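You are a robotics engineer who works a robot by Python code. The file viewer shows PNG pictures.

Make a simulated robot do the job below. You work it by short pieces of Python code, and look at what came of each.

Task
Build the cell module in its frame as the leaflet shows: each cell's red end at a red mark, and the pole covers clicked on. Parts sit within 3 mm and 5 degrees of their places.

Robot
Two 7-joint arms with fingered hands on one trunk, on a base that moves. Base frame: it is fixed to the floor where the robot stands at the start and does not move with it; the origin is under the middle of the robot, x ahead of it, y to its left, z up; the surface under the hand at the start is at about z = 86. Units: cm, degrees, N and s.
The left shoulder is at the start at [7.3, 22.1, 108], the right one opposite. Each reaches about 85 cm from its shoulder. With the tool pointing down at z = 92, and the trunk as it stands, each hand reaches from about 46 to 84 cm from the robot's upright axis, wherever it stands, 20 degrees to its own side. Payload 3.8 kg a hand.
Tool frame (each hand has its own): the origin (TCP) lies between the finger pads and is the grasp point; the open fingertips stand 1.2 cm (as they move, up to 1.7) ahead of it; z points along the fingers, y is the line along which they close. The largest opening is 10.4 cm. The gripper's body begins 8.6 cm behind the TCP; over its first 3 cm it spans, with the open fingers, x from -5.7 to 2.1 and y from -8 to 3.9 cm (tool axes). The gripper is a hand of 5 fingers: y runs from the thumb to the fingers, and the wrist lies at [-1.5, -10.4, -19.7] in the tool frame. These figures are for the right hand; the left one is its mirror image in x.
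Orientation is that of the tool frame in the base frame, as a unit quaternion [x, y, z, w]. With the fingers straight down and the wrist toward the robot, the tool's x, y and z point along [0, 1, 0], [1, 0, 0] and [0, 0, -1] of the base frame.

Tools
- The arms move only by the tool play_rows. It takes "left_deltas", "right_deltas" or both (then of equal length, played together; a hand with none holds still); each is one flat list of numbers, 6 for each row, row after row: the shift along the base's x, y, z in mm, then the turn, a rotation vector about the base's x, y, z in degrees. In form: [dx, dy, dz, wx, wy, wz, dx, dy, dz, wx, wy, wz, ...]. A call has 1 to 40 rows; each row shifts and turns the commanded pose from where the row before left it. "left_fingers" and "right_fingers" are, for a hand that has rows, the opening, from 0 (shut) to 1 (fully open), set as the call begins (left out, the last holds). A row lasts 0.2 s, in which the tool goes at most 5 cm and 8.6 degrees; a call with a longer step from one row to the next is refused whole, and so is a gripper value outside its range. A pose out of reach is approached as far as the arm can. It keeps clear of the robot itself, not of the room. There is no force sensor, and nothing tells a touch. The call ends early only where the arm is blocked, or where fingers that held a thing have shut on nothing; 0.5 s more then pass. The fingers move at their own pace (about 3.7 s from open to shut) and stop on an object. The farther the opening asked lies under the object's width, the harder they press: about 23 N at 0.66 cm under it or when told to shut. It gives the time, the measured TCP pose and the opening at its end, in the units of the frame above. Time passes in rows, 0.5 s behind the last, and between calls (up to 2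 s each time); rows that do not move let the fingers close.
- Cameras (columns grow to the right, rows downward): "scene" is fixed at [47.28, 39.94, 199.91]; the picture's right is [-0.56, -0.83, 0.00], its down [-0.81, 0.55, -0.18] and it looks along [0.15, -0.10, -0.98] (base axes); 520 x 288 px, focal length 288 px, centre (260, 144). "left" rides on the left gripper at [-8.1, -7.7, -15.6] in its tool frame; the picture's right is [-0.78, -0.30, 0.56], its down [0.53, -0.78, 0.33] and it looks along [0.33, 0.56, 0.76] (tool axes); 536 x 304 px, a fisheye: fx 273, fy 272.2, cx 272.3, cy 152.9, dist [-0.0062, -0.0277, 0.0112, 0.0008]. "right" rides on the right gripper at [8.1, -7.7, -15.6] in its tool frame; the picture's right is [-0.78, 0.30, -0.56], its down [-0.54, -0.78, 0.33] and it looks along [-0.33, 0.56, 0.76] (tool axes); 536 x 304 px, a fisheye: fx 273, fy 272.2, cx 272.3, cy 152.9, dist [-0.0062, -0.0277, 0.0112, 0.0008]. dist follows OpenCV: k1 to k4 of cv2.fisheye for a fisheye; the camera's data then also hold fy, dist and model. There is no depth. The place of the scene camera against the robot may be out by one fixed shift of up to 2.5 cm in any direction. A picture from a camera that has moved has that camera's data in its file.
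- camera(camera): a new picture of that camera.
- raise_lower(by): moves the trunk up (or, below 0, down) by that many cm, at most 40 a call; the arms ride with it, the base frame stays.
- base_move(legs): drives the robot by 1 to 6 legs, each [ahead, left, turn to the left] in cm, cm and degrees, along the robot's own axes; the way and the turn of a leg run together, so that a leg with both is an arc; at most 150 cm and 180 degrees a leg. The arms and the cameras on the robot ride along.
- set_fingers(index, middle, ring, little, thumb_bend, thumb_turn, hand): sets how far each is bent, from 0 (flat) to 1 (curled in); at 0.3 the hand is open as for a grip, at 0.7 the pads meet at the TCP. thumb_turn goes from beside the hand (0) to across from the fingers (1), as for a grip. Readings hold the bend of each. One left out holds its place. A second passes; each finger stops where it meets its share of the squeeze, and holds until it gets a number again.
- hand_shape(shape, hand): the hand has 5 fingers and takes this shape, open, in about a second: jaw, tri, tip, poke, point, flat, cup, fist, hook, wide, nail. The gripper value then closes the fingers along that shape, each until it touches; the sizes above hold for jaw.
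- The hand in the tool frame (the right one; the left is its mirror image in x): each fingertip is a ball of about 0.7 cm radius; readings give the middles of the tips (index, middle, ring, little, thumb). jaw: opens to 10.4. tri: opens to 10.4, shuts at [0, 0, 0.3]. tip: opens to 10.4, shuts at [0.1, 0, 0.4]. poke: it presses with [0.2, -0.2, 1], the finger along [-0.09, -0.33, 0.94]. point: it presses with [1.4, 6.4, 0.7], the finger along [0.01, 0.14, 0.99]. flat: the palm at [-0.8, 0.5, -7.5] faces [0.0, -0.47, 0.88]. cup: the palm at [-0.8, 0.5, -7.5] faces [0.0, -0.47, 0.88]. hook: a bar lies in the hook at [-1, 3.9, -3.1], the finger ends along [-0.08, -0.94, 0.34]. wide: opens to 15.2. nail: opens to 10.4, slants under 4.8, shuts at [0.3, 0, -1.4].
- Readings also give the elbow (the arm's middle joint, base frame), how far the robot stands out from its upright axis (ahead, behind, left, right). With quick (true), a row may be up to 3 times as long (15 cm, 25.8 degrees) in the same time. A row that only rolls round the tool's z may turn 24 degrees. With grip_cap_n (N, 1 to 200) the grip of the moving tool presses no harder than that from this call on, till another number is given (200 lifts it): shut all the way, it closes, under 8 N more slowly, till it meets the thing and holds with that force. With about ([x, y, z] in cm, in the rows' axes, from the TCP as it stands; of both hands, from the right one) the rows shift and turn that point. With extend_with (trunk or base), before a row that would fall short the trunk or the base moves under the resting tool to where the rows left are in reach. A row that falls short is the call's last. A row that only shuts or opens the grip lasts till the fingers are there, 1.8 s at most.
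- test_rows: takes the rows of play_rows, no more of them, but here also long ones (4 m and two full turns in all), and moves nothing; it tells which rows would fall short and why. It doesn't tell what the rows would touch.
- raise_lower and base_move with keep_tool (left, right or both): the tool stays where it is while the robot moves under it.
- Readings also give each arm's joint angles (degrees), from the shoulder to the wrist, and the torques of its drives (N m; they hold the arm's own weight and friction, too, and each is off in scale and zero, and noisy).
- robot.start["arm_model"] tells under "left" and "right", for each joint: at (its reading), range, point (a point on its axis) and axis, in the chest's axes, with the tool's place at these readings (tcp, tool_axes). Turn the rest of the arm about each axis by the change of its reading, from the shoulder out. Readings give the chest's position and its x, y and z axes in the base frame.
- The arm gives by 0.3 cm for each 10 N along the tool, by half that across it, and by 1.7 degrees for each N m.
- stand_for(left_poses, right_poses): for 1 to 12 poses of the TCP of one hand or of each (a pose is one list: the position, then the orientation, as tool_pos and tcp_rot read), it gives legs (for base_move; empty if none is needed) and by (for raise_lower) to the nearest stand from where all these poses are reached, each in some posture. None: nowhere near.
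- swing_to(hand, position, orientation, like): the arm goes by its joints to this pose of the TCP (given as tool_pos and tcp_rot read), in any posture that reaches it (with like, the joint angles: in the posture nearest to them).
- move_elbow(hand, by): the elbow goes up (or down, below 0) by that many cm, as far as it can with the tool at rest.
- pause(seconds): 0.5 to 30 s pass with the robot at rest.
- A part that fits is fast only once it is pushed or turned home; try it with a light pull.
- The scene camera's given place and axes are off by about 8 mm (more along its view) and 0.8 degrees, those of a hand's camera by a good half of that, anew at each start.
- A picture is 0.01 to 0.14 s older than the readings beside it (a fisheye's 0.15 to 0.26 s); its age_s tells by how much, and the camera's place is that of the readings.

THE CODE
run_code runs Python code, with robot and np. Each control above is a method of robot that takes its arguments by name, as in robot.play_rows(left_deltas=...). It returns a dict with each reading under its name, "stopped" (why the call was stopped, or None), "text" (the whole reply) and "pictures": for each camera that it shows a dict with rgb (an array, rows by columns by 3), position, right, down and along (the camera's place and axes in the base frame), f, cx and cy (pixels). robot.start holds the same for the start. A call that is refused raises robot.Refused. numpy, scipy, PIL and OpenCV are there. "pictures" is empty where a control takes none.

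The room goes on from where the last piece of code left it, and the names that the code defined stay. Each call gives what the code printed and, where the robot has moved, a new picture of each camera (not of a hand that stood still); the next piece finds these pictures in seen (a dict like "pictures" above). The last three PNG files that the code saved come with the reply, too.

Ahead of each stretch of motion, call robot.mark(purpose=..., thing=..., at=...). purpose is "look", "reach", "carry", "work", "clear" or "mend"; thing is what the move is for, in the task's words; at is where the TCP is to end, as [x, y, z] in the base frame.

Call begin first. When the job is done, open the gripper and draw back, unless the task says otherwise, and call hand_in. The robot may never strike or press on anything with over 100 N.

Request:
begin()

```text
The code runs in /workdir/runs/start0.
time: 0.0
left_tool_pos: [36.03, 34.97, 113.94]
left_tcp_rot: [0.706, 0.708, 0.001, 0.0]
left_width: 10.36
left_shape: jaw
left_bend: [0.3, 0.3, 0.3, 0.3, 0.3, 0.97]
left_fingertips: [[-0.59, 5.72, 0.31], [1.12, 5.93, 0.38], [2.82, 5.96, 0.0], [4.28, 5.7, -1.88], [0.06, -5.9, 0.26]]
left_joint angles: [29.6, 87.8, 38.5, 123.6, 98.7, -106.4, 33.8]
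left_joint torques: [5.86, 7.89, 5.38, -1.3, -0.28, 0.63, 0.07]
left_elbow: [9.45, 51.17, 109.04]
right_tool_pos: [49.52, 3.27, 118.43]
right_tcp_rot: [0.707, 0.707, -0.001, 0.0]
right_width: 10.39
right_shape: jaw
right_bend: [0.3, 0.3, 0.3, 0.3, 0.3, 0.97]
right_fingertips: [[0.58, 5.82, 0.34], [-1.14, 5.85, 0.44], [-2.81, 5.94, 0.0], [-4.34, 5.73, -1.88], [0.04, -5.84, 0.16]]
right_joint angles: [125.0, 11.5, -63.2, 84.4, -107.9, 111.3, -113.9]
right_joint torques: [14.21, 1.37, 6.74, -1.4, -0.69, -0.37, 0.06]
right_elbow: [33.74, -25.55, 119.97]
trunk travel left (down, up): [-16.5, 29.2]
robot x, y, heading: [-0.13, -0.03, -0.0]
stands out: [57.2, 31.6, 58.0, 32.7]
chest position: [3.47, -0.01, 108.83]
chest axes: [[0.9753, 0.0, -0.2208], [0.0, 1.0, -0.0001], [0.2208, 0.0001, 0.9753]]
at 0 s; pictures: scene, right, left
```

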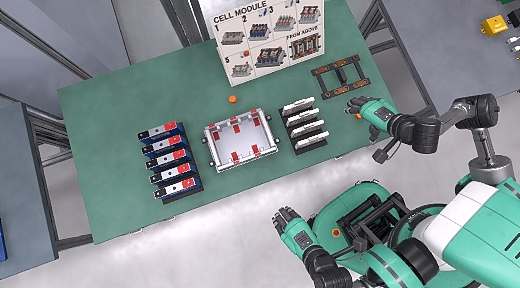

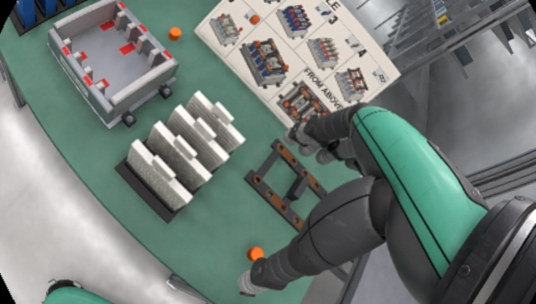

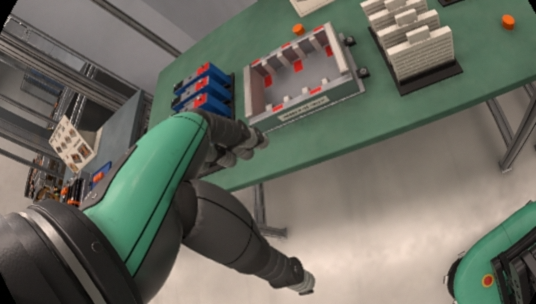

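```python
from PIL import Image
import cv2
S=robot.start
print(S.keys())
for k,v in S['pictures'].items():
    print(k,{a:(b if a!='rgb' else b.shape) for a,b in v.items()})
def crop(p,box,s,name):
    im=Image.fromarray(p['rgb'] if isinstance(p,dict) else p).crop(box)
    im=im.resize((int(im.width*s),int(im.height*s)),Image.BICUBIC); im.save(name)
P=S['pictures']
crop(P['scene'],(200,0,340,95),9,'a.png')
crop(P['right'],(190,0,410,150),6,'b.png')
crop(P['scene'],(120,40,390,220),5,'c.png')
print(S['arm_model'])
```

```text
dict_keys(['stopped', 'text', 'time', 'left_tool_pos', 'left_tcp_rot', 'left_width', 'left_shape', 'left_bend', 'left_fingertips', 'left_joint angles', 'left_joint torques', 'left_elbow', 'right_tool_pos', 'right_tcp_rot', 'right_width', 'right_shape', 'right_bend', 'right_fingertips', 'right_joint angles', 'right_joint torques', 'right_elbow', 'trunk travel left (down, up)', 'robot x, y, heading', 'stands out', 'chest position', 'chest axes', 'pictures', 'arm_model'])
scene {'position': array([ 47.28,  39.94, 199.91]), 'right': array([-0.5615, -0.8275,  0.    ]), 'down': array([-0.8133,  0.5519, -0.1844]), 'along': array([ 0.1526, -0.1036, -0.9828]), 'f': 287.7, 'cx': 260.0, 'cy': 144.0, 'age_s': 0.121, 'rgb': (288, 520, 3)}
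right {'position': array([ 41.86,  11.47, 133.99]), 'right': array([ 0.2965, -0.7766,  0.5557]), 'down': array([-0.7773, -0.5344, -0.3321]), 'along': array([ 0.5549, -0.3335, -0.7622]), 'f': 273.0, 'cx': 272.3, 'cy': 152.9, 'fy': 272.2, 'dist': array([-0.0062, -0.0277,  0.0112,  0.0008]), 'model': 'fisheye', 'age_s': 0.205, 'rgb': (304, 536, 3)}
left {'position': array([ 28.25,  26.8 , 129.63]), 'right': array([-0.2955, -0.7762, -0.557 ]), 'down': array([-0.7764,  0.5349, -0.3334]), 'along': array([ 0.5567,  0.3339, -0.7607]), 'f': 273.0, 'cx': 272.3, 'cy': 152.9, 'fy': 272.2, 'dist': array([-0.0062, -0.0277,  0.0112,  0.0008]), 'model': 'fisheye', 'age_s': 0.226, 'rgb': (304, 536, 3)}
{'left': {'at': [29.62, 87.82, 38.49, 123.64, 98.65, -106.39, 33.79], 'range': [[-66.0, 170.0], [-23.0, 147.0], [-147.0, 147.0], [2.0, 144.0], [-164.0, 164.0], [-115.0, 115.0], [-172.0, 172.0]], 'point': [[3.97, 15.2, 0.02], [3.97, 22.1, 0.02], [4.13, 30.85, -0.27], [5.62, 51.35, 1.8], [9.42, 48.24, 11.54], [16.11, 36.34, 29.17], [20.31, 36.34, 25.62]], 'axis': [[0.0, -1.0, -0.0001], [0.8692, 0.0, 0.4945], [-0.0188, -0.9993, 0.033], [0.9277, -0.0297, -0.3721], [-0.3, 0.5339, -0.7906], [-0.3592, -0.831, -0.4249], [-0.7632, -0.0005, 0.6462]], 'slides': [False, False, False, False, False, False, False], 'tcp': [30.65, 34.85, 12.24], 'tool_axes': [[-0.0003, 1.0, 0.0005], [0.9754, 0.0001, 0.2206], [0.2206, 0.0005, -0.9754]]}, 'right': {'at': [125.01, 11.49, -63.25, 84.4, -107.86, 111.34, -113.92], 'range': [[-66.0, 170.0], [-23.0, 147.0], [-147.0, 147.0], [2.0, 144.0], [-164.0, 164.0], [-115.0, 115.0], [-172.0, 172.0]], 'point': [[3.97, -15.22, 0.02], [3.97, -22.12, 0.02], [11.0, -23.87, 4.95], [27.07, -25.35, 17.83], [29.11, -17.26, 24.85], [28.36, 1.73, 36.52], [32.55, 1.73, 32.97]], 'axis':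 [[0.0, -1.0, -0.0001], [0.5739, 0.0001, -0.8189], [0.8025, -0.1992, 0.5624], [-0.5858, -0.4412, 0.6798], [-0.0338, 0.8514, 0.5235], [-0.591, 0.4053, -0.6975], [0.7631, 0.0003, -0.6463]], 'slides': [False, False, False, False, False, False, False], 'tcp': [42.89, 3.24, 19.58], 'tool_axes': [[-0.0003, 1.0, 0.0002], [0.9754, 0.0002, 0.2204], [0.2204, 0.0002, -0.9754]]}}
at 0 s; pictures: a.png, b.png, c.png
```

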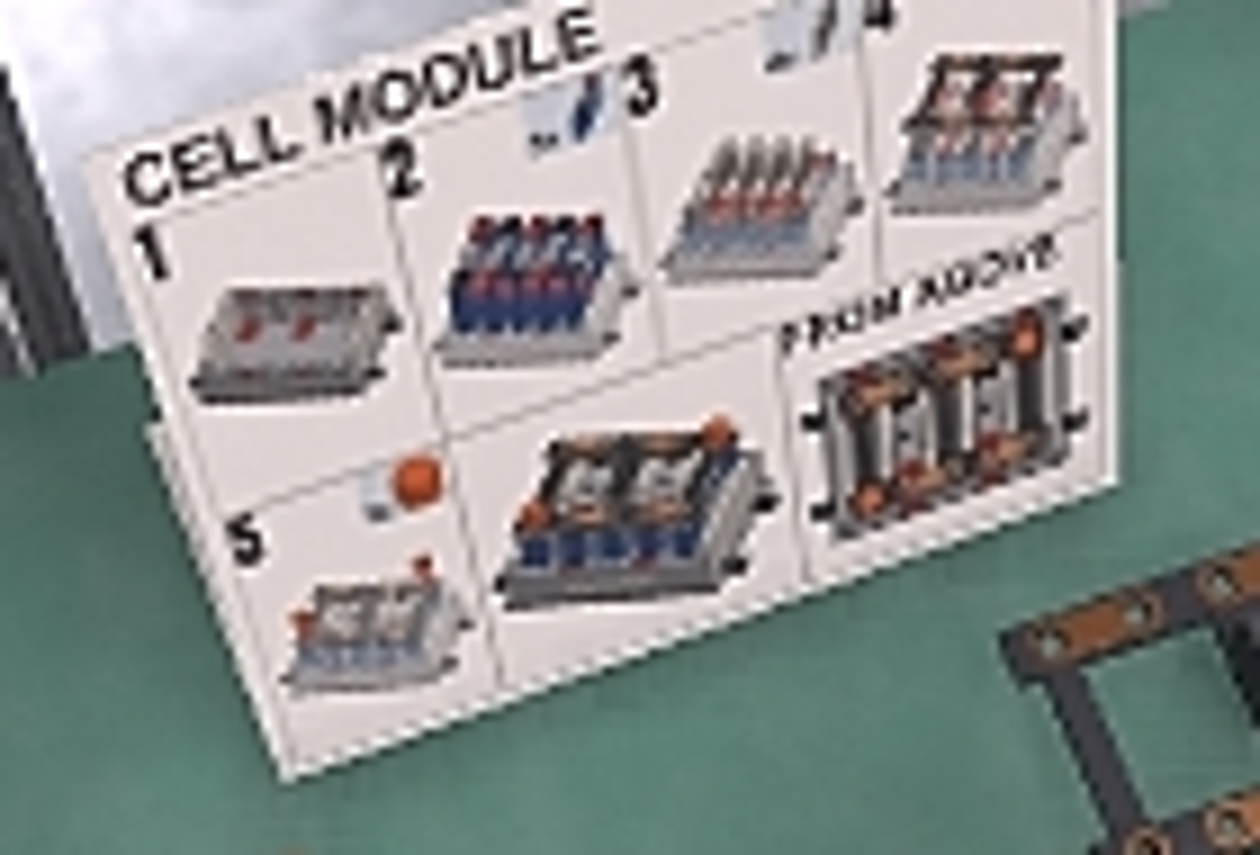

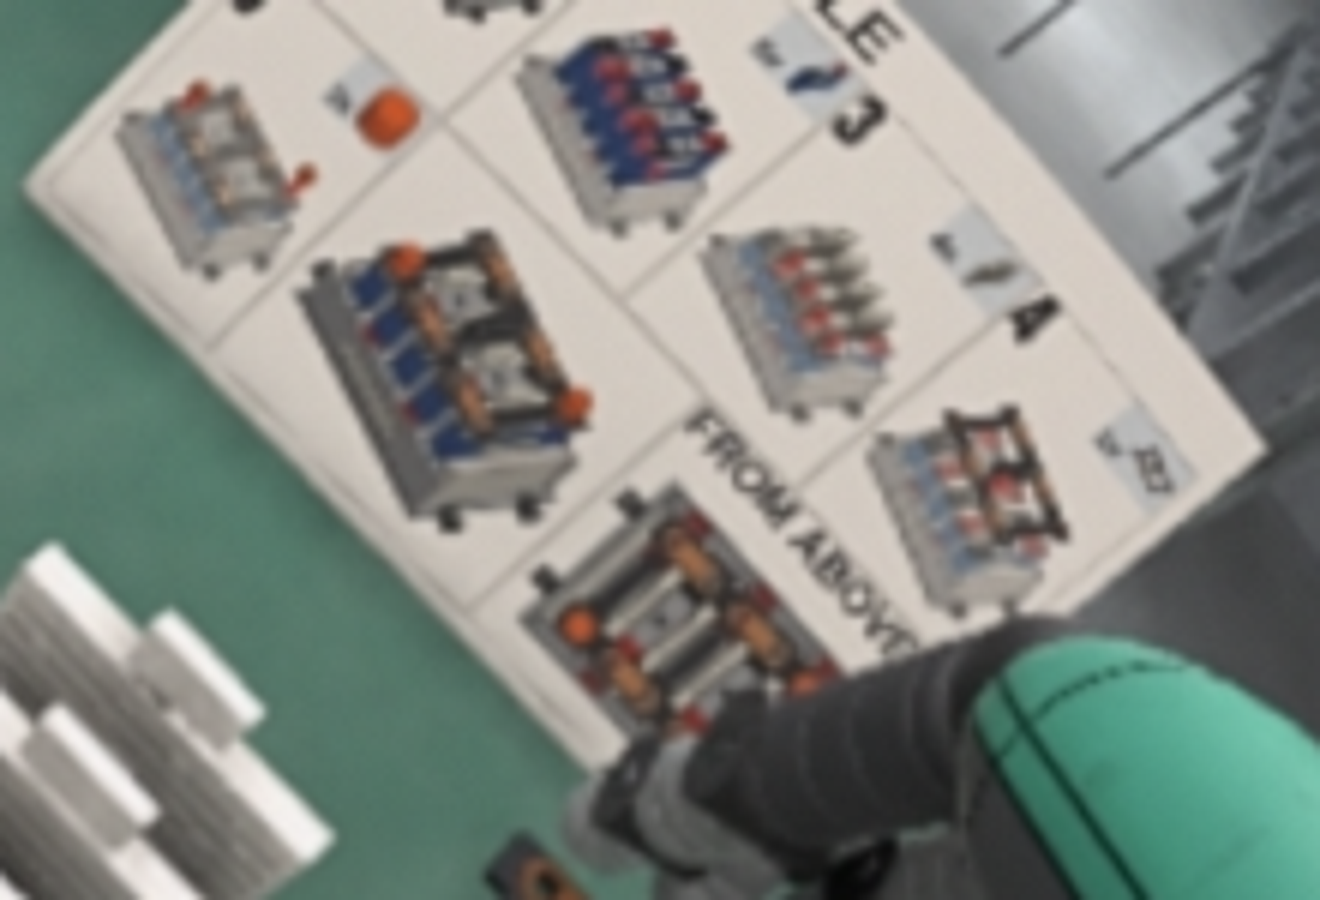

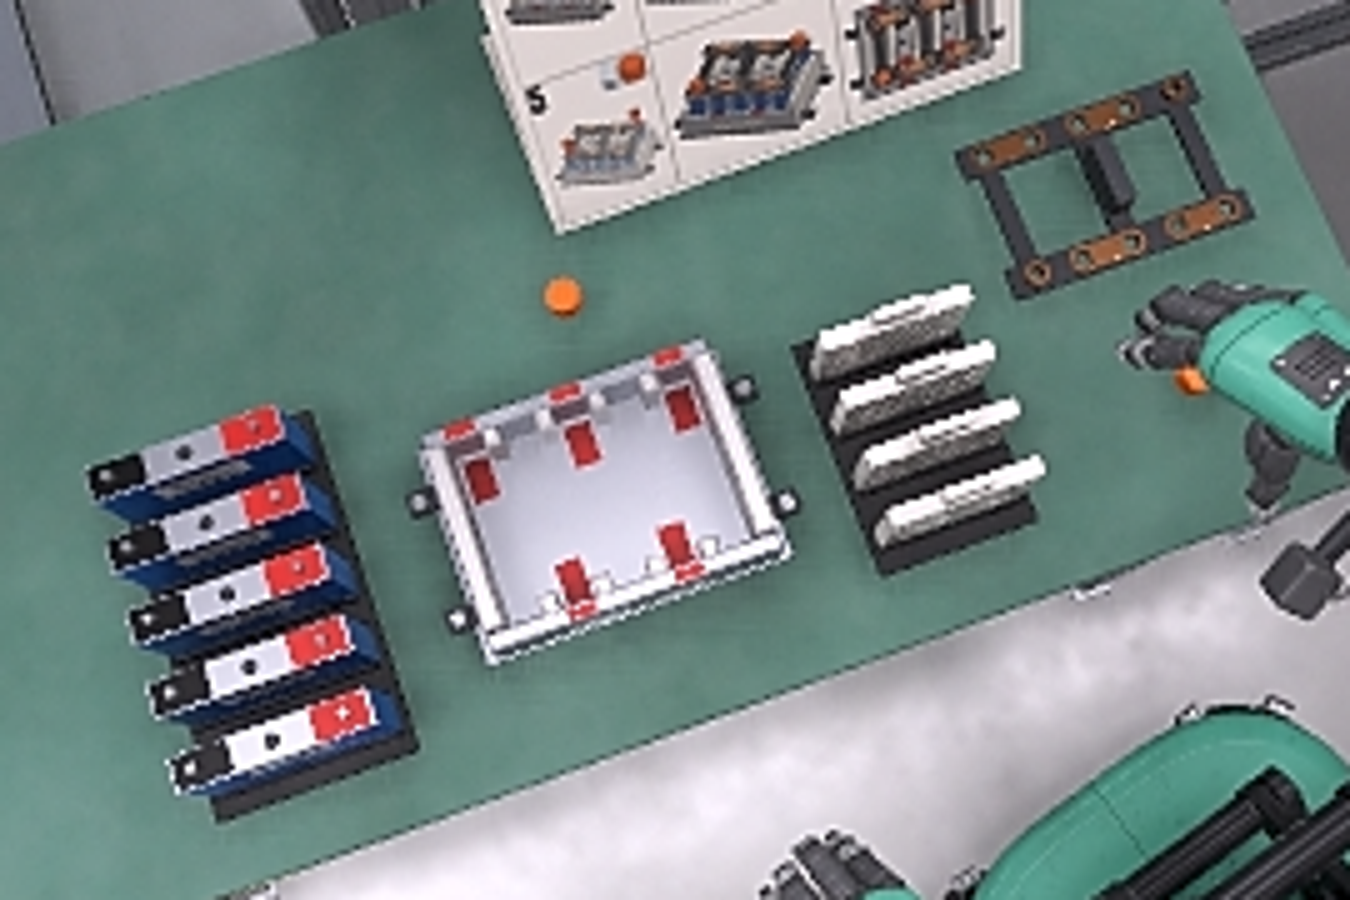

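```python
from scipy.spatial.transform import Rotation as Rot
import time
def avg(cam,n=8):
    ims=[]
    for i in range(n):
        r=robot.camera(camera=cam); p=r['pictures'][cam]; ims.append(p['rgb'].astype(float))
    p=dict(p); p['rgb']=np.clip(np.mean(ims,0),0,255).astype(np.uint8); p['flt']=np.mean(ims,0)
    return p
def ray(p,u,v):
    if p.get('model')=='fisheye':
        K=np.array([[p['f'],0,p['cx']],[0,p['fy'],p['cy']],[0,0,1]])
        xd=(u-p['cx'])/p['f']; yd=(v-p['cy'])/p['fy']; td=np.hypot(xd,yd); th=td; k=p['dist']
        for i in range(20):
            f=th*(1+k[0]*th**2+k[1]*th**4+k[2]*th**6+k[3]*th**8)-td
            df=1+3*k[0]*th**2+5*k[1]*th**4+7*k[2]*th**6+9*k[3]*th**8
            th-=f/df
        d=np.array([np.sin(th)*xd/max(td,1e-9),np.sin(th)*yd/max(td,1e-9),np.cos(th)])
    else:
        d=np.array([(u-p['cx'])/p['f'],(v-p['cy'])/p['f'],1.0])
    w=d[0]*p['right']+d[1]*p['down']+d[2]*p['along']
    return w/np.linalg.norm(w)
def onz(p,u,v,z):
    d=ray(p,u,v); t=(z-p['position'][2])/d[2]; return p['position']+t*d
def proj(p,X):
    X=np.asarray(X,float); d=X-p['position']
    x=d@p['right']; y=d@p['down']; z=d@p['along']
    if p.get('model')=='fisheye':
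        r=np.hypot(x,y); th=np.arctan2(r,z); k=p['dist']
        td=th*(1+k[0]*th**2+k[1]*th**4+k[2]*th**6+k[3]*th**8)
        return np.stack([p['cx']+p['f']*td*x/np.maximum(r,1e-9),p['cy']+p['fy']*td*y/np.maximum(r,1e-9)],-1)
    return np.stack([p['cx']+p['f']*x/z,p['cy']+p['f']*y/z],-1)
def tri(obs):
    A=np.zeros((3,3));b=np.zeros(3);rs=[]
    for p,u,v in obs:
        d=ray(p,u,v);M=np.eye(3)-np.outer(d,d);A+=M;b+=M@p['position'];rs.append((M,p['position']))
    X=np.linalg.solve(A,b)
    return X,[round(float(np.linalg.norm(M@(X-o))),2) for M,o in rs]
from PIL import ImageDraw
def zoom(p,box,s,name,step=10,pts=None,gamma=1.0):
    a=p['rgb'] if isinstance(p,dict) else p
    if gamma!=1: a=(255*(a/255.)**gamma).astype(np.uint8)
    im=Image.fromarray(a).crop(box); im=im.resize((int(im.width*s),int(im.height*s)),Image.LANCZOS)
    d=ImageDraw.Draw(im)
    for x in range((box[0]//step+1)*step,box[2],step):
        d.line([((x-box[0])*s,0),((x-box[0])*s,8)],fill=(255,255,0)); d.text(((x-box[0])*s+2,8),str(x),fill=(255,255,0))
    for y in range((box[1]//step+1)*step,box[3],step):
        d.line([(0,(y-box[1])*s),(8,(y-box[1])*s)],fill=(255,255,0)); d.text((10,(y-box[1])*s-4),str(y),fill=(255,255,0))
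    if pts is not None:
        for u,v in pts:
            x=(u-box[0])*s;y=(v-box[1])*s; d.ellipse([x-2,y-2,x+2,y+2],outline=(0,255,255))
    im.save(name)
t=time.time()
sc0=avg('scene',12); r0=avg('right',8); l0=avg('left',8)
print(time.time()-t, robot.camera(camera='scene')['text'])
zoom(sc0,(130,100,290,210),9,'a.png')
zoom(l0,(160,0,380,140),6,'b.png')
zoom(r0,(0,0,260,230),5,'c.png')
```

```text
14.593913793563843 taken
at 0 s; pictures: a.png, b.png, c.png
```

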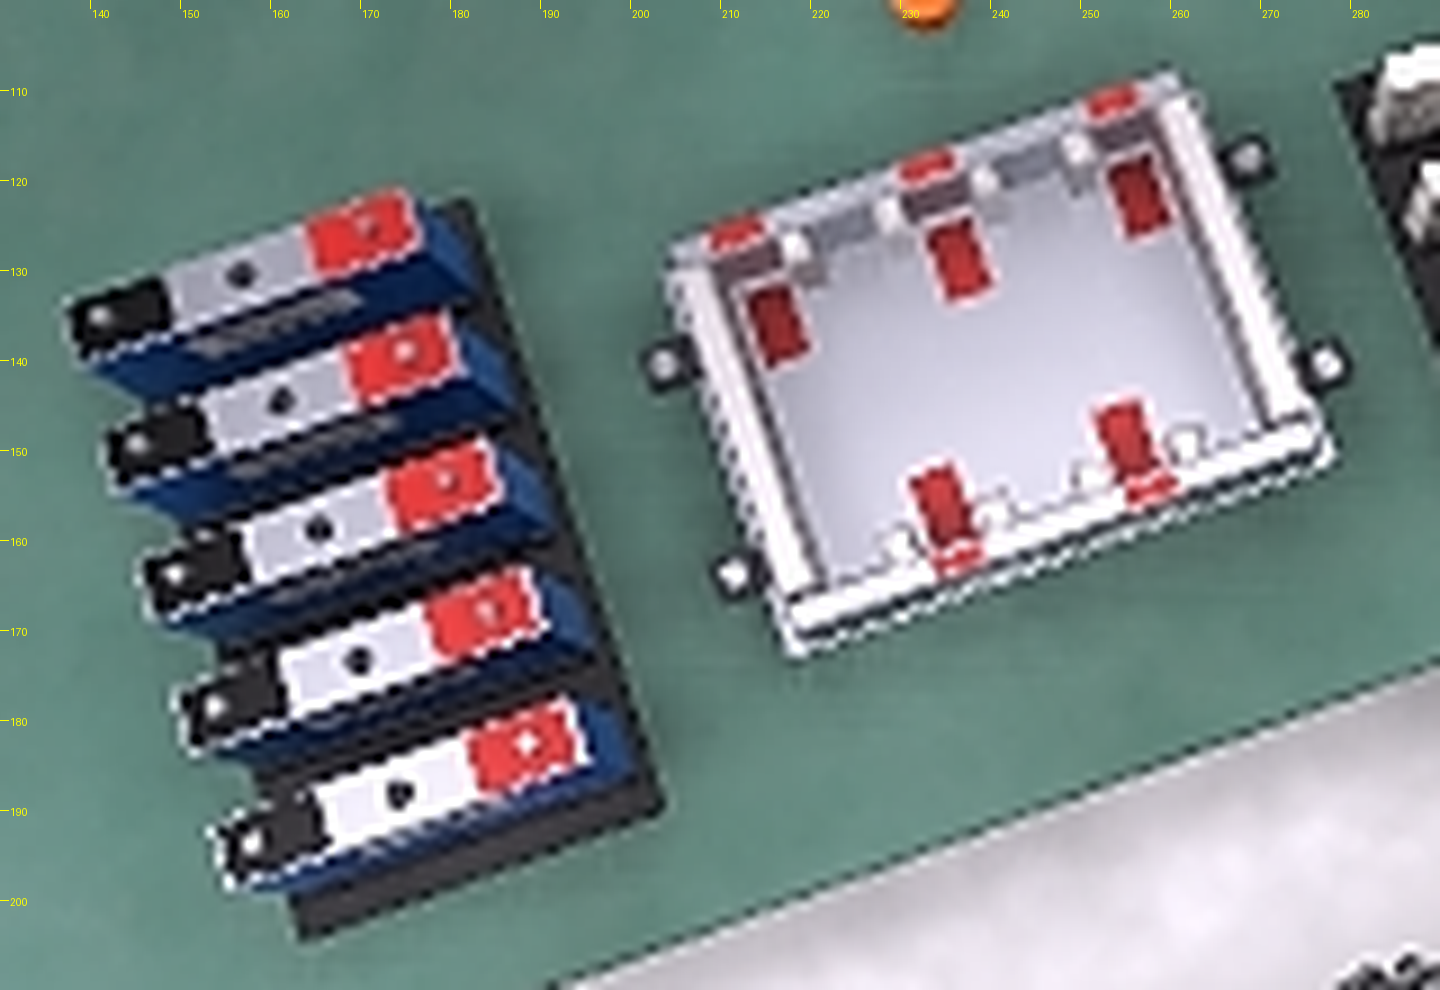

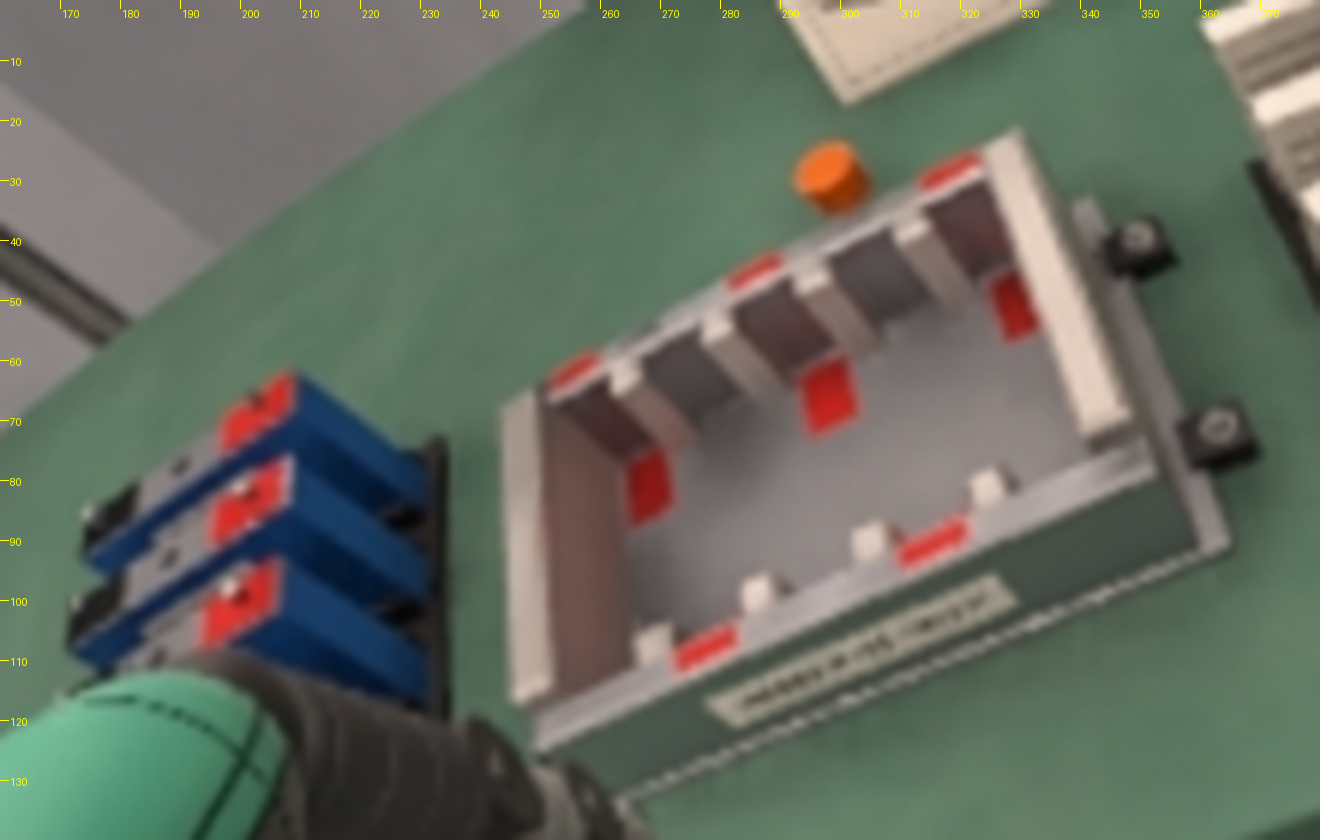

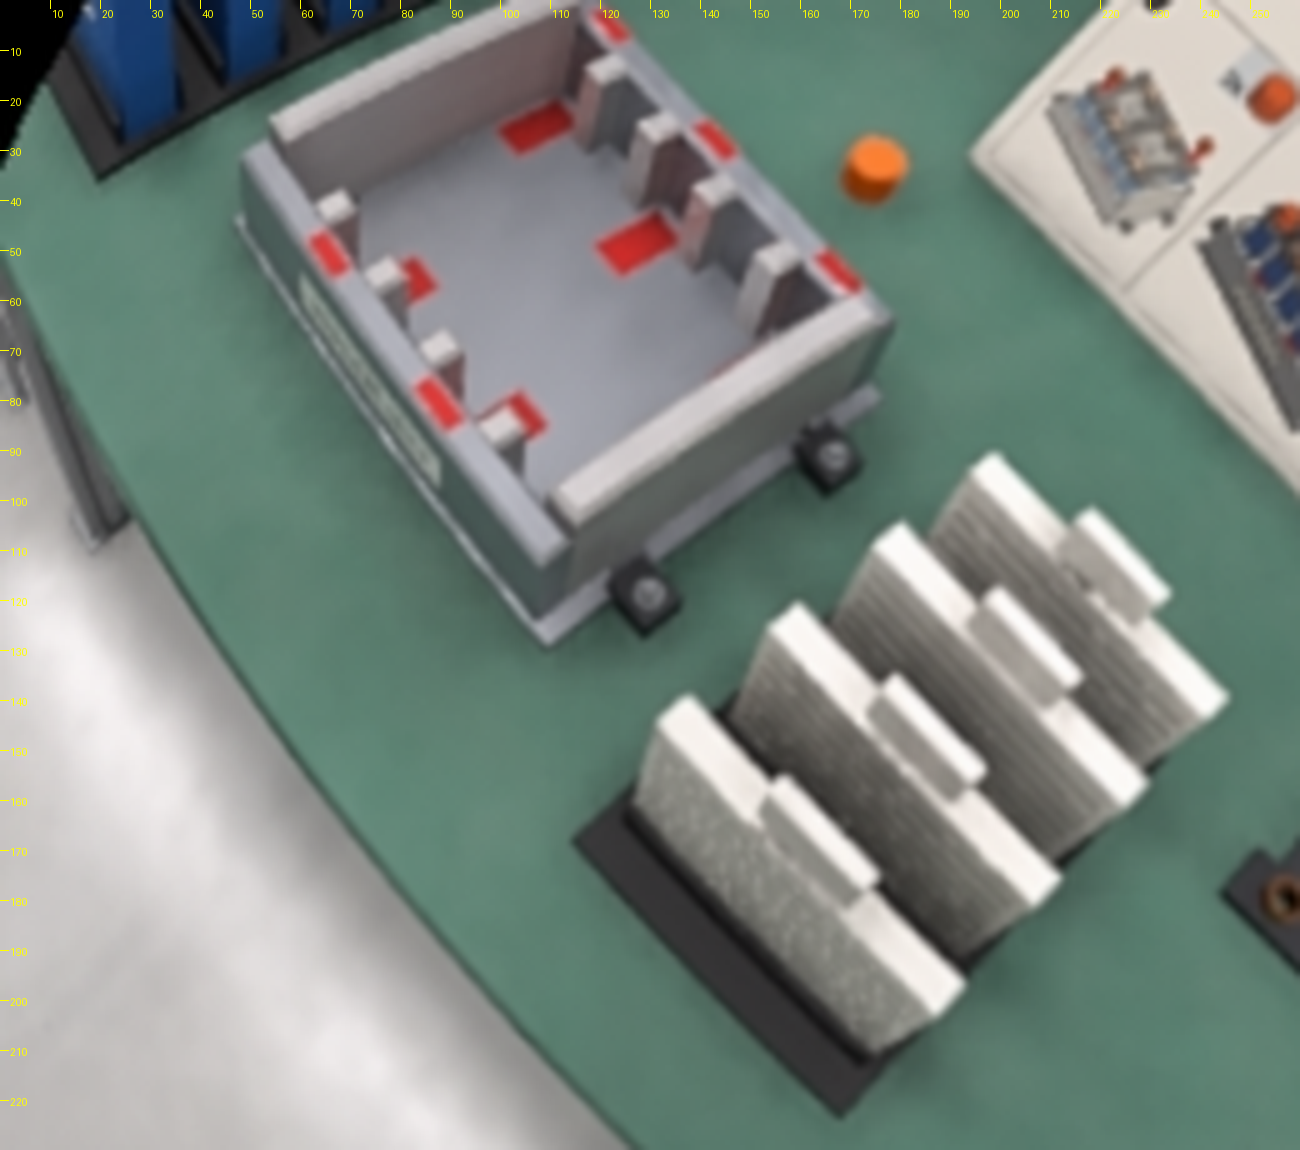

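```python
zoom(sc0,(265,45,385,165),9,'a.png')
zoom(l0,(340,0,536,110),7,'b.png')
zoom(r0,(220,110,370,290),6,'c.png')
def blobs(p,kind,minarea=3):
    a=p['rgb'].astype(float); R,G,B=a[...,0],a[...,1],a[...,2]
    if kind=='red': m=(R-G>55)&(abs(G-B)<22)
    else: m=(R-G>45)&(G-B>25)
    n,lab,st,c=cv2.connectedComponentsWithStats(m.astype(np.uint8))
    return [(round(c[i][0]+.5,2),round(c[i][1]+.5,2),int(st[i,4])) for i in range(1,n) if st[i,4]>=minarea]
for nm,p in (('sc',sc0),('l',l0),('r',r0)):
    print(nm,'red',blobs(p,'red',6)); print(nm,'or',blobs(p,'or',10))
```

```text
sc red [(np.float64(247.07), np.float64(54.5), 7), (np.float64(253.9), np.float64(111.43), 15), (np.float64(232.97), np.float64(118.79), 17), (np.float64(256.77), np.float64(122.31), 37), (np.float64(169.99), np.float64(126.18), 80), (np.float64(211.89), np.float64(126.06), 18), (np.float64(236.57), np.float64(129.01), 43), (np.float64(216.47), np.float64(136.26), 33), (np.float64(174.16), np.float64(139.93), 86), (np.float64(255.96), np.float64(150.35), 65), (np.float64(178.62), np.float64(154.1), 90), (np.float64(235.22), np.float64(157.65), 61), (np.float64(183.19), np.float64(168.49), 90), (np.float64(187.82), np.float64(183.02), 85), (np.float64(336.12), np.float64(233.12), 13)]
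sc or [(np.float64(495.47), np.float64(23.23), 149), (np.float64(360.58), np.float64(83.58), 12), (np.float64(341.56), np.float64(90.19), 16), (np.float64(232.74), np.float64(99.5), 41), (np.float64(358.15), np.float64(116.4), 20), (np.float64(336.06), np.float64(232.75), 16)]
l red [(np.float64(318.14), np.float64(28.92), 33), (np.float64(285.83), np.float64(45.76), 27), (np.float64(329.09), np.float64(51.43), 61), (np.float64(256.0), np.float64(62.08), 26), (np.float64(298.01), np.float64(66.37), 103), (np.float64(202.77), np.float64(69.01), 81), (np.float64(268.12), np.float64(81.2), 80), (np.float64(201.08), np.float64(84.19), 99), (np.float64(315.53), np.float64(90.57), 69), (np.float64(199.54), np.float64(101.24), 107), (np.float64(277.54), np.float64(108.13), 57), (np.float64(97.55), np.float64(177.23), 22), (np.float64(488.19), np.float64(280.96), 26)]
l or [(np.float64(508.23), np.float64(21.81), 144), (np.float64(298.62), np.float64(29.55), 97), (np.float64(98.0), np.float64(177.5), 32), (np.float64(64.41), np.float64(191.41), 33), (np.float64(71.63), np.float64(201.95), 31), (np.float64(487.74), np.float64(280.83), 42)]
r red [(np.float64(122.36), np.float64(5.47), 29), (np.float64(107.24), np.float64(25.74), 90), (np.float64(143.07), np.float64(28.23), 37), (np.float64(127.27), np.float64(48.97), 128), (np.float64(65.94), np.float64(50.83), 52), (np.float64(167.57), np.float64(54.16), 41), (np.float64(83.62), np.float64(56.01), 41), (np.float64(87.91), np.float64(80.74), 66), (np.float64(105.29), np.float64(82.74), 42), (np.float64(287.83), np.float64(104.83), 6)]
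r or [(np.float64(255.63), np.float64(19.39), 38), (np.float64(174.86), np.float64(33.82), 119), (np.float64(255.76), np.float64(253.69), 166)]
at 0 s; pictures: a.png, b.png, c.png
```

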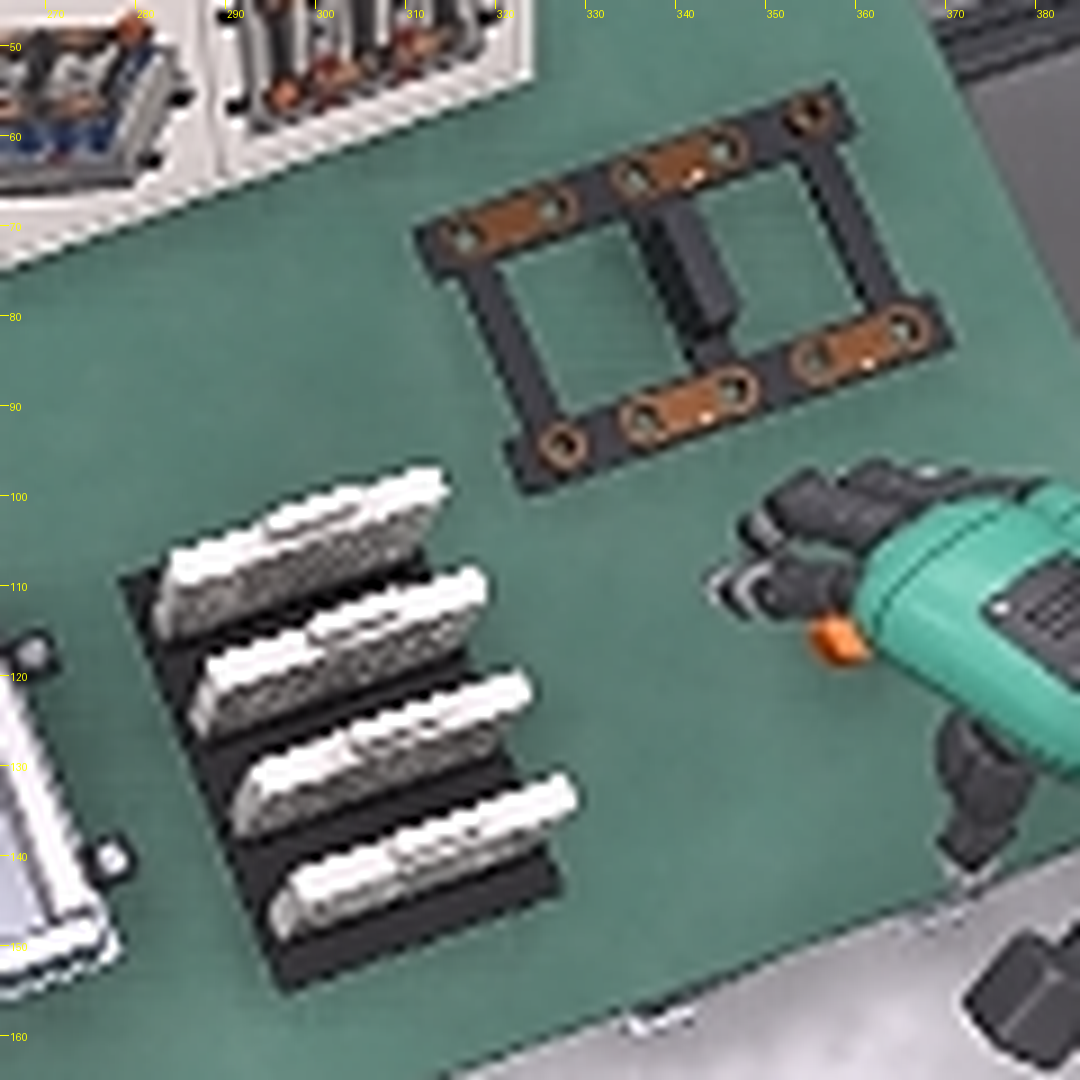

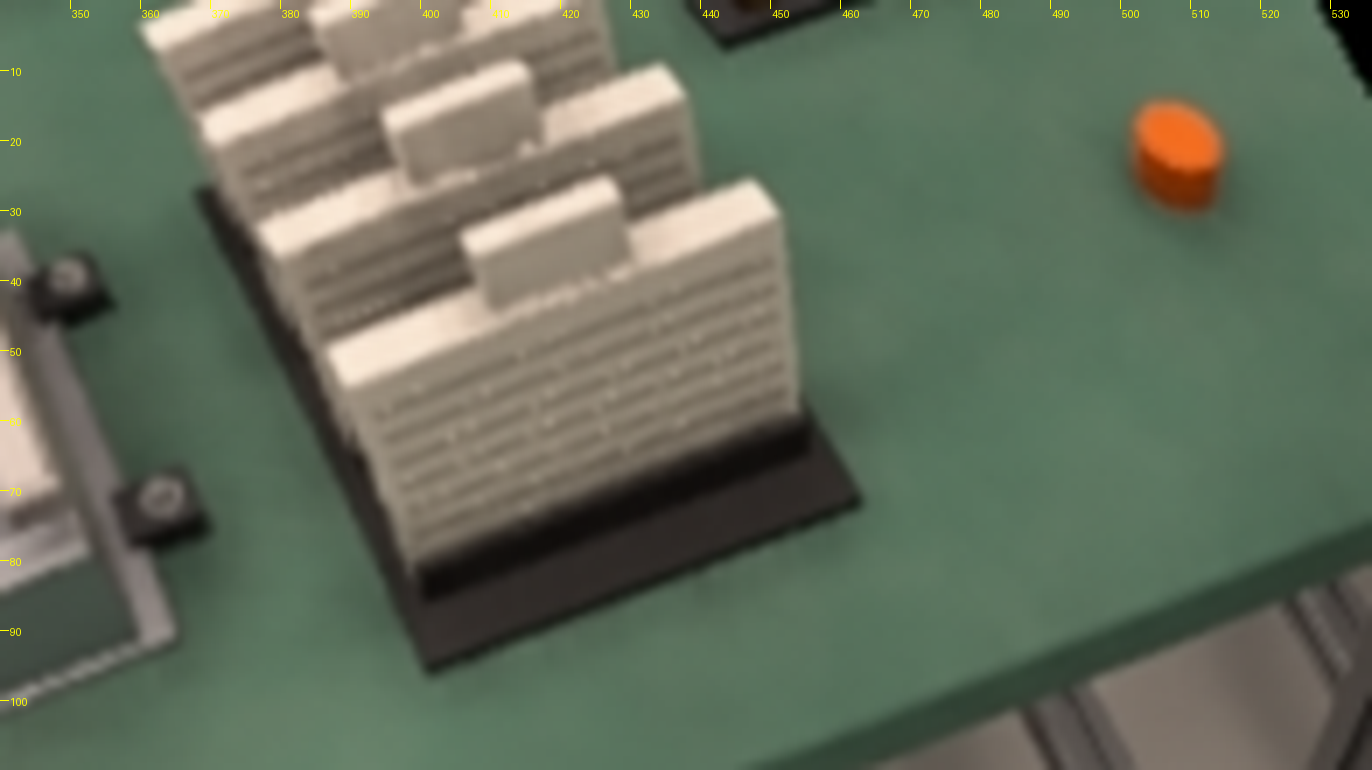

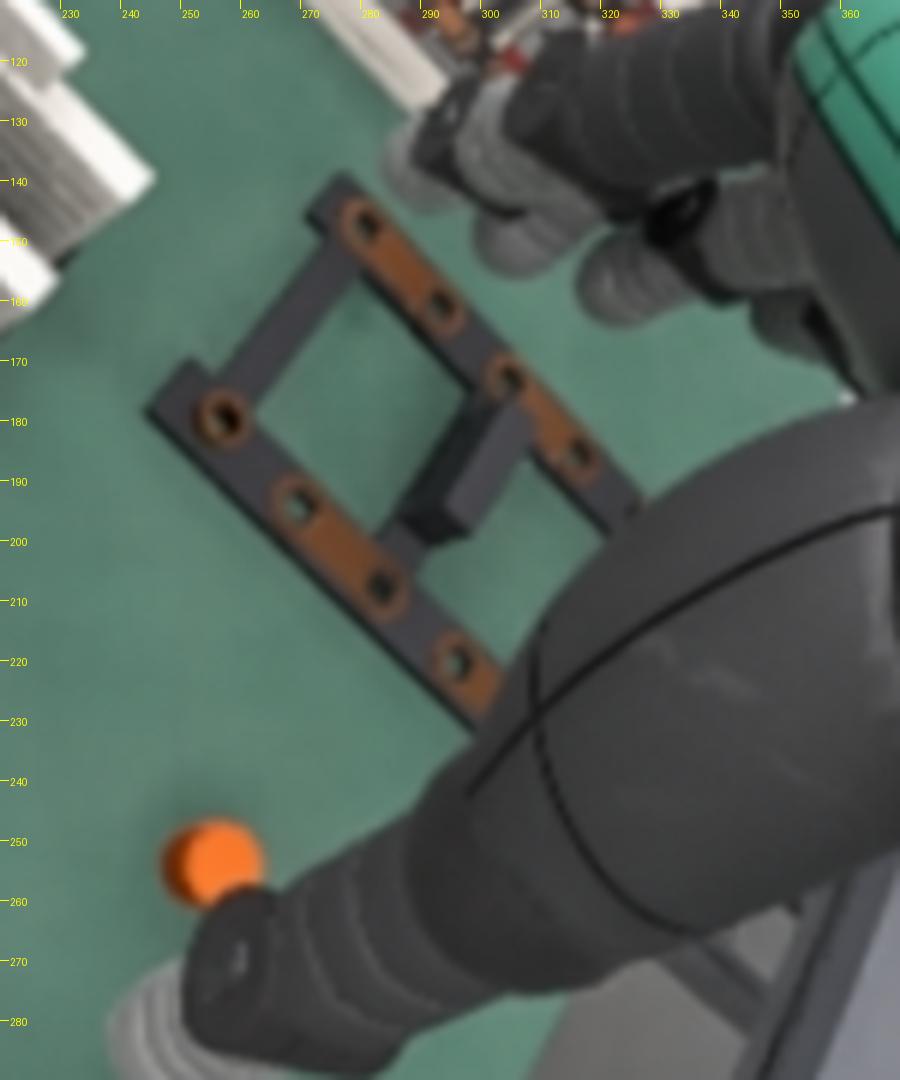

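```python
from scipy.optimize import least_squares
PIC={'sc0':('scene',sc0),'l0':('left',l0),'r0':('right',r0)}
OBS={}
def ob(name,**kw):
    OBS.setdefault(name,{}).update(kw)
ob('far1',sc0=(211.89,126.06),l0=(256.0,62.08),r0=(122.36,5.47))
ob('far3',sc0=(232.97,118.79),l0=(285.83,45.76),r0=(143.07,28.23))
ob('far5',sc0=(253.7,111.43),l0=(318.14,28.92),r0=(167.57,54.16))
ob('near2',sc0=(236.3,162.0),l0=(277.54,108.13),r0=(65.94,50.83))
ob('near4',sc0=(257.8,154.4),l0=(315.53,90.57),r0=(87.91,80.74))
ob('floor1',sc0=(216.47,136.26),l0=(268.12,81.2),r0=(107.24,25.74))
ob('floor3',sc0=(236.57,129.01),l0=(298.01,66.37),r0=(127.27,48.97))
ob('boltRF',sc0=(268.7,117.5),l0=(349.6,39.3),r0=(166.6,91))
ob('boltRN',sc0=(277.3,140.4),l0=(363,71),r0=(129.5,118.8))
ob('cov1',sc0=(232.6,99.2),l0=(297.3,28),r0=(175.2,31.6))
ob('cov2',l0=(508.2,19.5),r0=(257.2,253.8))
ob('spNL',l0=(389.5,55.3),r0=(131.5,144),sc0=(298.3,145.3))
ob('spFL',l0=(386.7,49.8),r0=(137.7,138.7))
ob('spNR',l0=(451.3,30.6),r0=(187,203.3),sc0=(329.2,134.3))
ob('spFR',l0=(447.5,25.5),r0=(193.2,197),sc0=(327.6,130.7))
ob('tab1',l0=(417.2,30.6),r0=(165,165.7))
ob('tab2',l0=(405.2,13.3),r0=(186.6,145.2))
ob('rackNL',l0=(401,96),r0=(114.2,168),sc0=(296.6,155.6))
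ob('rackNR',l0=(463,71.3),r0=(168,223.5),sc0=(327.5,144.2))
ob('leaf',sc0=(231.8,87),l0=(301.3,17.5),r0=(193.7,31))
ob('baseNR',l0=(365,90.5),r0=(109.5,129.5))
ob('vent5',sc0=(156.8,130.4),l0=(190,77.7))
ob('vent4',sc0=(161.2,144.5),l0=(188,92.8))
ob('vent3',sc0=(165.4,158.7),l0=(186,109.5))
ob('crackNR',sc0=(204,189.6),r0=(20,36))
ob('crackFR',sc0=(182.2,121.8),l0=(234,72.5))
for i,(a,b) in enumerate(zip([(316.7,71.4),(326.3,68.2),(335.6,65),(345.1,61.7)],[(281,147),(293.5,160.5),(305,173),(316.5,185.5)])): ob('hF%d'%(i+1),sc0=a,r0=b)
for i,(a,b) in enumerate(zip([(327.6,94.3),(336.7,91.6),(346.3,88.4),(355.5,85)],[(257,179.5),(269.5,194),(283.5,207.5),(296,220.5)])): ob('hN%d'%(i+1),sc0=a,r0=b)
CAL={'scene':np.zeros(6),'left':np.zeros(6),'right':np.zeros(6)}
def corr(p,c):
    M=np.stack([p['right'],p['down'],p['along']],1)
    U,_,Vt=np.linalg.svd(M); M=U@Vt
    M2=M@Rot.from_rotvec(np.radians(c[3:])).as_matrix()
    q=dict(p); q['position']=p['position']+M@c[:3]; q['right'],q['down'],q['along']=M2.T
    return q
def C(k): return corr(PIC[k][1],CAL[PIC[k][0]])
def BA():
    names=[n for n in OBS if len(OBS[n])>1]
    X0=[tri([(C(k),*uv) for k,uv in OBS[n].items()])[0] for n in names]
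    cams=['scene','left','right']
    sig=np.r_[[1.5,1.5,2,.8,.8,.8],[.3,.3,.4,.4,.4,.4]*2]
    def f(x):
        cs={k:corr(v[1],x[6*cams.index(v[0]):6*cams.index(v[0])+6]) for k,v in PIC.items()}
        r=[x[:18]/sig]
        for i,n in enumerate(names):
            for k,uv in OBS[n].items(): r.append((proj(cs[k],x[18+3*i:21+3*i])-uv)/0.4)
        return np.concatenate(r)
    s=least_squares(f,np.r_[np.concatenate([CAL[c] for c in cams]),np.ravel(X0)],loss='soft_l1')
    for i,c in enumerate(cams): CAL[c]=s.x[6*i:6*i+6]
    print('rms px',np.sqrt(np.mean(s.fun[18:]**2))*.4)
    return {n:s.x[18+3*i:21+3*i] for i,n in enumerate(names)}
np.set_printoptions(precision=2,suppress=True,linewidth=160)
PT=BA(); print(CAL)
for n,v in PT.items(): print(n,v)
```

```text
rms px 0.1278784560291407
{'scene': array([ 0.12, -1.43,  0.12,  0.29, -0.16,  0.5 ]), 'left': array([ 0.01,  0.01, -0.38,  0.49,  0.07, -0.1 ]), 'right': array([-0.11, -0.06,  0.2 , -0.03, -0.29, -0.17])}
far1 [82.66 38.88 90.98]
far3 [80.37 30.52 91.04]
far5 [78.17 22.16 91.14]
near2 [65.38 38.9  91.07]
near4 [63.15 30.48 91.13]
floor1 [79.38 39.65 86.33]
floor3 [77.29 31.34 86.19]
boltRF [73.55 17.9  87.1 ]
boltRN [63.86 20.44 86.97]
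cov1 [88.3  25.72 87.59]
cov2 [ 53.62 -13.2   87.47]
spNL [56.88 16.32 94.87]
spFL [58.12 15.97 94.96]
spNR [53.62  4.67 95.17]
spFR [55.05  4.22 95.  ]
tab1 [56.08 10.28 97.07]
tab2 [60.65  9.08 97.18]
rackNL [54.6  17.64 86.12]
rackNR [51.25  4.54 86.11]
leaf [93.56 22.86 86.12]
baseNR [60.13 22.51 86.21]
vent5 [91.52 56.83 95.38]
vent4 [85.94 58.2  95.45]
vent3 [80.5  59.66 95.45]
crackNR [64.28 55.4  85.85]
crackFR [92.6  47.93 85.99]
hF1 [ 78.66 -10.2   86.94]
hF2 [ 77.5  -14.42  86.97]
hF3 [ 76.43 -18.51  86.95]
hF4 [ 75.34 -22.77  86.91]
hN1 [67.94 -7.64 87.03]
hN2 [ 66.83 -11.73  86.55]
hN3 [ 65.61 -15.82  86.87]
hN4 [ 64.67 -20.23  86.33]
at 0 s; pictures: none, as the robot has not moved
```

```python
d=PT['far1']-PT['far5']; TH=np.degrees(np.arctan2(d[1],d[0]))-90; print(TH)
O=(PT['far3']+(PT['near2']+PT['near4'])/2)/2; O[2]=0; print(O)
def Rz(a): return Rot.from_euler('z',a,degrees=True).as_matrix()
def toT(X): return (np.asarray(X)-O)@Rz(TH)
def frT(X): return np.asarray(X,float)@Rz(TH).T+O
for n,v in PT.items(): print(n,toT(v))
s=C('sc0')
print('table corners',[toT(onz(s,u,v,85.7)) for u,v in [(94,244),(57,89),(440,121),(368,45)]])
print('robot',toT([0,0,0]), 'base front',[onz(s,u,v,25) for u,v in [(315,215),(335,195),(360,181)]])
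print('cells',[toT(onz(s,u,v,95.4)) for u,v in [(156.8,130.4),(161.2,144.5),(165.4,158.7),(169.9,173.3),(174.5,188.1)]])
print('leaflet',[toT(onz(s,u,v,86)) for u,v in [(324,53.5),(216.5,47)]])
print(toT(tri([(s,324,0),(C('r0'),380,50)])[0]))
AM=S['arm_model']
def rotm(ax,a):
    x,y,z=ax; c=np.cos(a); s_=np.sin(a); K=np.array([[0,-z,y],[z,0,-x],[-y,x,0]])
    return np.eye(3)+s_*K+(1-c)*K@K
ARM={h:dict(at=np.array(AM[h]['at']),rng=np.array(AM[h]['range']),pt=np.array(AM[h]['point']),ax=np.array(AM[h]['axis'])/np.linalg.norm(AM[h]['axis'],axis=1)[:,None],tcp=np.array(AM[h]['tcp']),R=np.array(AM[h]['tool_axes']).T) for h in AM}
def fk(h,q):
    A=ARM[h]; R=np.eye(3); t=np.zeros(3); ps=[];axs=[]
    for i in range(7):
        ps.append(R@A['pt'][i]+t); axs.append(R@A['ax'][i])
        Ri=rotm(A['ax'][i],np.radians(q[i]-A['at'][i])); ti=A['pt'][i]-Ri@A['pt'][i]
        t=R@ti+t; R=R@Ri
    return R@A['tcp']+t,R@A['R'],np.array(ps),np.array(axs)
def Rdown(yaw): return Rz(yaw)@np.array([[0,1,0],[1,0,0],[0,0,-1.]])
def pose(T,yaw): return list(frT(T))+list(Rot.from_matrix(Rdown(yaw+TH)).as_quat())
for h in ('left','right'):
  for nm,ps in (('pick',[pose([12,28.4,95],0),pose([-10.5,28.4,95],0),pose([12,28.4,106],0)]),('+90',[pose([0,8.7,95],90),pose([0,-8.7,95],90),pose([0,0,107],90)]),('-90',[pose([0,4.3,95],-90),pose([0,-4.3,95],-90),pose([0,0,107],-90)])):
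    r=robot.stand_for(**{h+'_poses':[[float(x) for x in p] for p in ps]}); print(h,nm,r['text'])
```

```text
-15.028880862010311
[72.32 32.6   0.  ]
far1 [ 8.36  8.75 90.98]
far3 [ 8.32  0.07 91.04]
far5 [ 8.36 -8.57 91.14]
near2 [-8.33  4.28 91.07]
near4 [-8.3  -4.43 91.13]
floor1 [ 4.99  8.64 86.33]
floor3 [ 5.13  0.07 86.19]
boltRF [  5.   -13.88  87.1 ]
boltRN [ -5.02 -13.94  86.97]
cov1 [17.22 -2.5  87.59]
cov2 [ -6.18 -49.08  87.47]
spNL [-10.69 -19.73  94.87]
spFL [ -9.4  -19.74  94.96]
spNR [-10.81 -31.83  95.17]
spFR [ -9.32 -31.89  95.  ]
tab1 [ -9.89 -25.77  97.07]
tab2 [ -5.16 -25.74  97.18]
rackNL [-13.23 -19.04  86.12]
rackNR [-13.07 -32.57  86.11]
leaf [23.04 -3.9  86.12]
baseNR [ -9.16 -12.91  86.21]
vent5 [12.27 28.37 95.38]
vent4 [ 6.52 28.26 95.45]
vent3 [ 0.89 28.25 95.45]
crackNR [-13.67  19.93  85.85]
crackFR [15.61 20.06 85.99]
hF1 [ 17.22 -39.69  86.94]
hF2 [ 17.2  -44.07  86.97]
hF3 [ 17.23 -48.29  86.95]
hF4 [ 17.28 -52.69  86.91]
hN1 [  6.21 -40.    87.03]
hN2 [  6.19 -44.24  86.55]
hN3 [  6.08 -48.5   86.87]
hN4 [  6.31 -53.01  86.33]
table corners [array([-19.09,  65.55,  85.7 ]), array([47.21, 65.8 , 85.7 ]), array([-19.58, -79.63,  85.7 ]), array([ 21.58, -65.56,  85.7 ])]
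robot [-61.39 -50.24   0.  ] base front [array([22.96, 18.04, 25.  ]), array([25.51,  1.24, 25.  ]), array([ 23.56, -16.23,  25.  ])]
cells [array([12.28, 28.35, 95.4 ]), array([ 6.54, 28.26, 95.4 ]), array([ 0.9 , 28.26, 95.4 ]), array([-4.81, 28.2 , 95.4 ]), array([-10.49,  28.13,  95.4 ])]
leaflet [array([ 24.17, -46.04,  86.  ]), array([42.66, -3.5 , 86.  ])]
[ 27.75 -38.13 116.87]
left pick legs: [[37.5, 15.0, 0.0]]
by: 0.0
left +90 legs: [[15.0, 0.0, 0.0]]
by: 0.0
left -90 legs: [[22.5, 15.0, 0.0]]
by: 0.0
right pick legs: [[37.5, 52.5, 0.0]]
by: 0.0
right +90 legs: [[30.0, 22.5, 0.0]]
by: 0.0
right -90 legs: [[30.0, 37.5, 0.0]]
by: 0.0
at 0 s; pictures: scene
```

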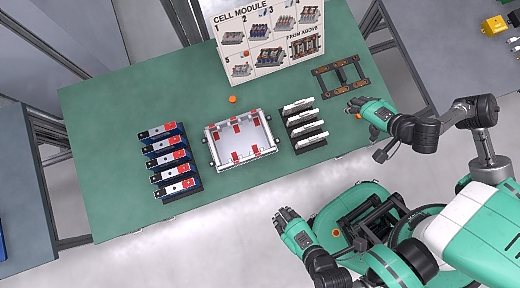

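```python
def ik(h,p,R,q0,it=60,center=0.0):
    A=ARM[h]; q=np.array(q0,float); lo,hi=A['rng'].T; mid=(lo+hi)/2; half=(hi-lo)/2
    for k in range(it):
        t,Rm,ps,axs=fk(h,q)
        E=R@Rm.T; ew=Rot.from_matrix(E).as_rotvec()
        e=np.r_[(p-t)/30,ew]
        J=np.vstack([np.cross(axs,t-ps).T/30,axs.T])
        Ji=J.T@np.linalg.inv(J@J.T+1e-3*np.eye(6))
        dq=Ji@e
        if center and k<it-8:
            u=(q-mid)/half; g=-np.sign(u)*abs(u)**7*center
            dq+=(np.eye(7)-Ji@J)@g
        elif np.linalg.norm(e)<1e-3: break
        n=abs(dq).max()
        if n>0.4: dq*=0.4/n
        q=np.clip(q+np.degrees(dq),lo,hi)
    return q,np.linalg.norm(e),min((q-lo).min(),(hi-q).min())
def chestT(ar,br,hd,z,pitch):
    Rc=Rz(hd)@Rot.from_euler('y',pitch,degrees=True).as_matrix()
    return np.array([ar,br,z])+Rz(hd)@[3.6,0,0],Rc
def sweep(h,ch,T,q0):
    pc,Rc=ch; out={}
    q,e,m=ik(h,Rc.T@(np.array(T)-pc),Rc.T@Rdown(0),q0,60,0.5); out[0]=(q,e,m)
    for sg in (1,-1):
        qq=q
        for y in range(15,121,15):
            qq,e,m=ik(h,Rc.T@(np.array(T)-pc),Rc.T@Rdown(sg*y),qq,25,0.5); out[sg*y]=(qq,e,m)
    return out
qL=ARM['left']['at']; qR=ARM['right']['at']
t=time.time()
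for z,pitch in ((109,12.8),(122,8)):
  for ar in (-52,-58):
    for br in (-10,0,10):
        ch=chestT(ar,br,0,z,pitch); line=''
        for T in ([12,28,95],[-10,28,106],[0,8.7,95],[0,-8.7,95],[0,8.7,106],[0,-8.7,106]):
            o=sweep('left',ch,T,qL)
            line+=' | '+' '.join(('%3d'%o[y][2] if o[y][1]<5e-3 else '  X') for y in (-90,0,90))
        print(z,ar,br,line)
print(time.time()-t)
```

```text
109 -52 -10  |   X  24   1 |  14  20  12 |  19  20   X |   1   X   X |  19  21   X |   X   X   X
109 -52 0  |   1  17   X |  23  11   6 |  11   7   X |   X   X   X |   8   7   X |   X   X   X
109 -52 10  |   X   8   X |  24  10   X |   X   X   X |   X   X   X |   X   X   X |   X   X   X
109 -58 -10  |   X  14   X |  16  30  11 |  11  16   X |   X   X   X |   8  15   X |   X   X   X
109 -58 0  |   X   8   X |  23  22   4 |   2   3   X |   X   X   X |   X   2   X |   X   X   X
109 -58 10  |   X   0   X |  24  21   X |   X   X   X |   X   X   X |   X   X   X |   X   X   X
122 -52 -10  |   X  49  17 |  27  10  18 |  38  20  14 |   X   X   X |  15  19   X |   0   X   X
122 -52 0  |  24  45  16 |  31   1  10 |   2   2   X |   X   X   X |  10   6   X |   X   X   X
122 -52 10  |   X   3   X |  25   X   X |   X   X   X |   X   X   X |   X   X   X |   X   X   X
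122 -58 -10  |   X  50  21 |  24  21  16 |   X  10   X |   X   X   X |   7  14   X |   X   X   X
122 -58 0  |   X   4   X |  25  12   7 |   X   X   X |   X   X   X |   2   2   X |   X   X   X
122 -58 10  |   X   X   X |  20  11   X |   X   X   X |   X   X   X |   X   X   X |   X   X   X
12.593371868133545
at 0 s; pictures: none, as the robot has not moved
```

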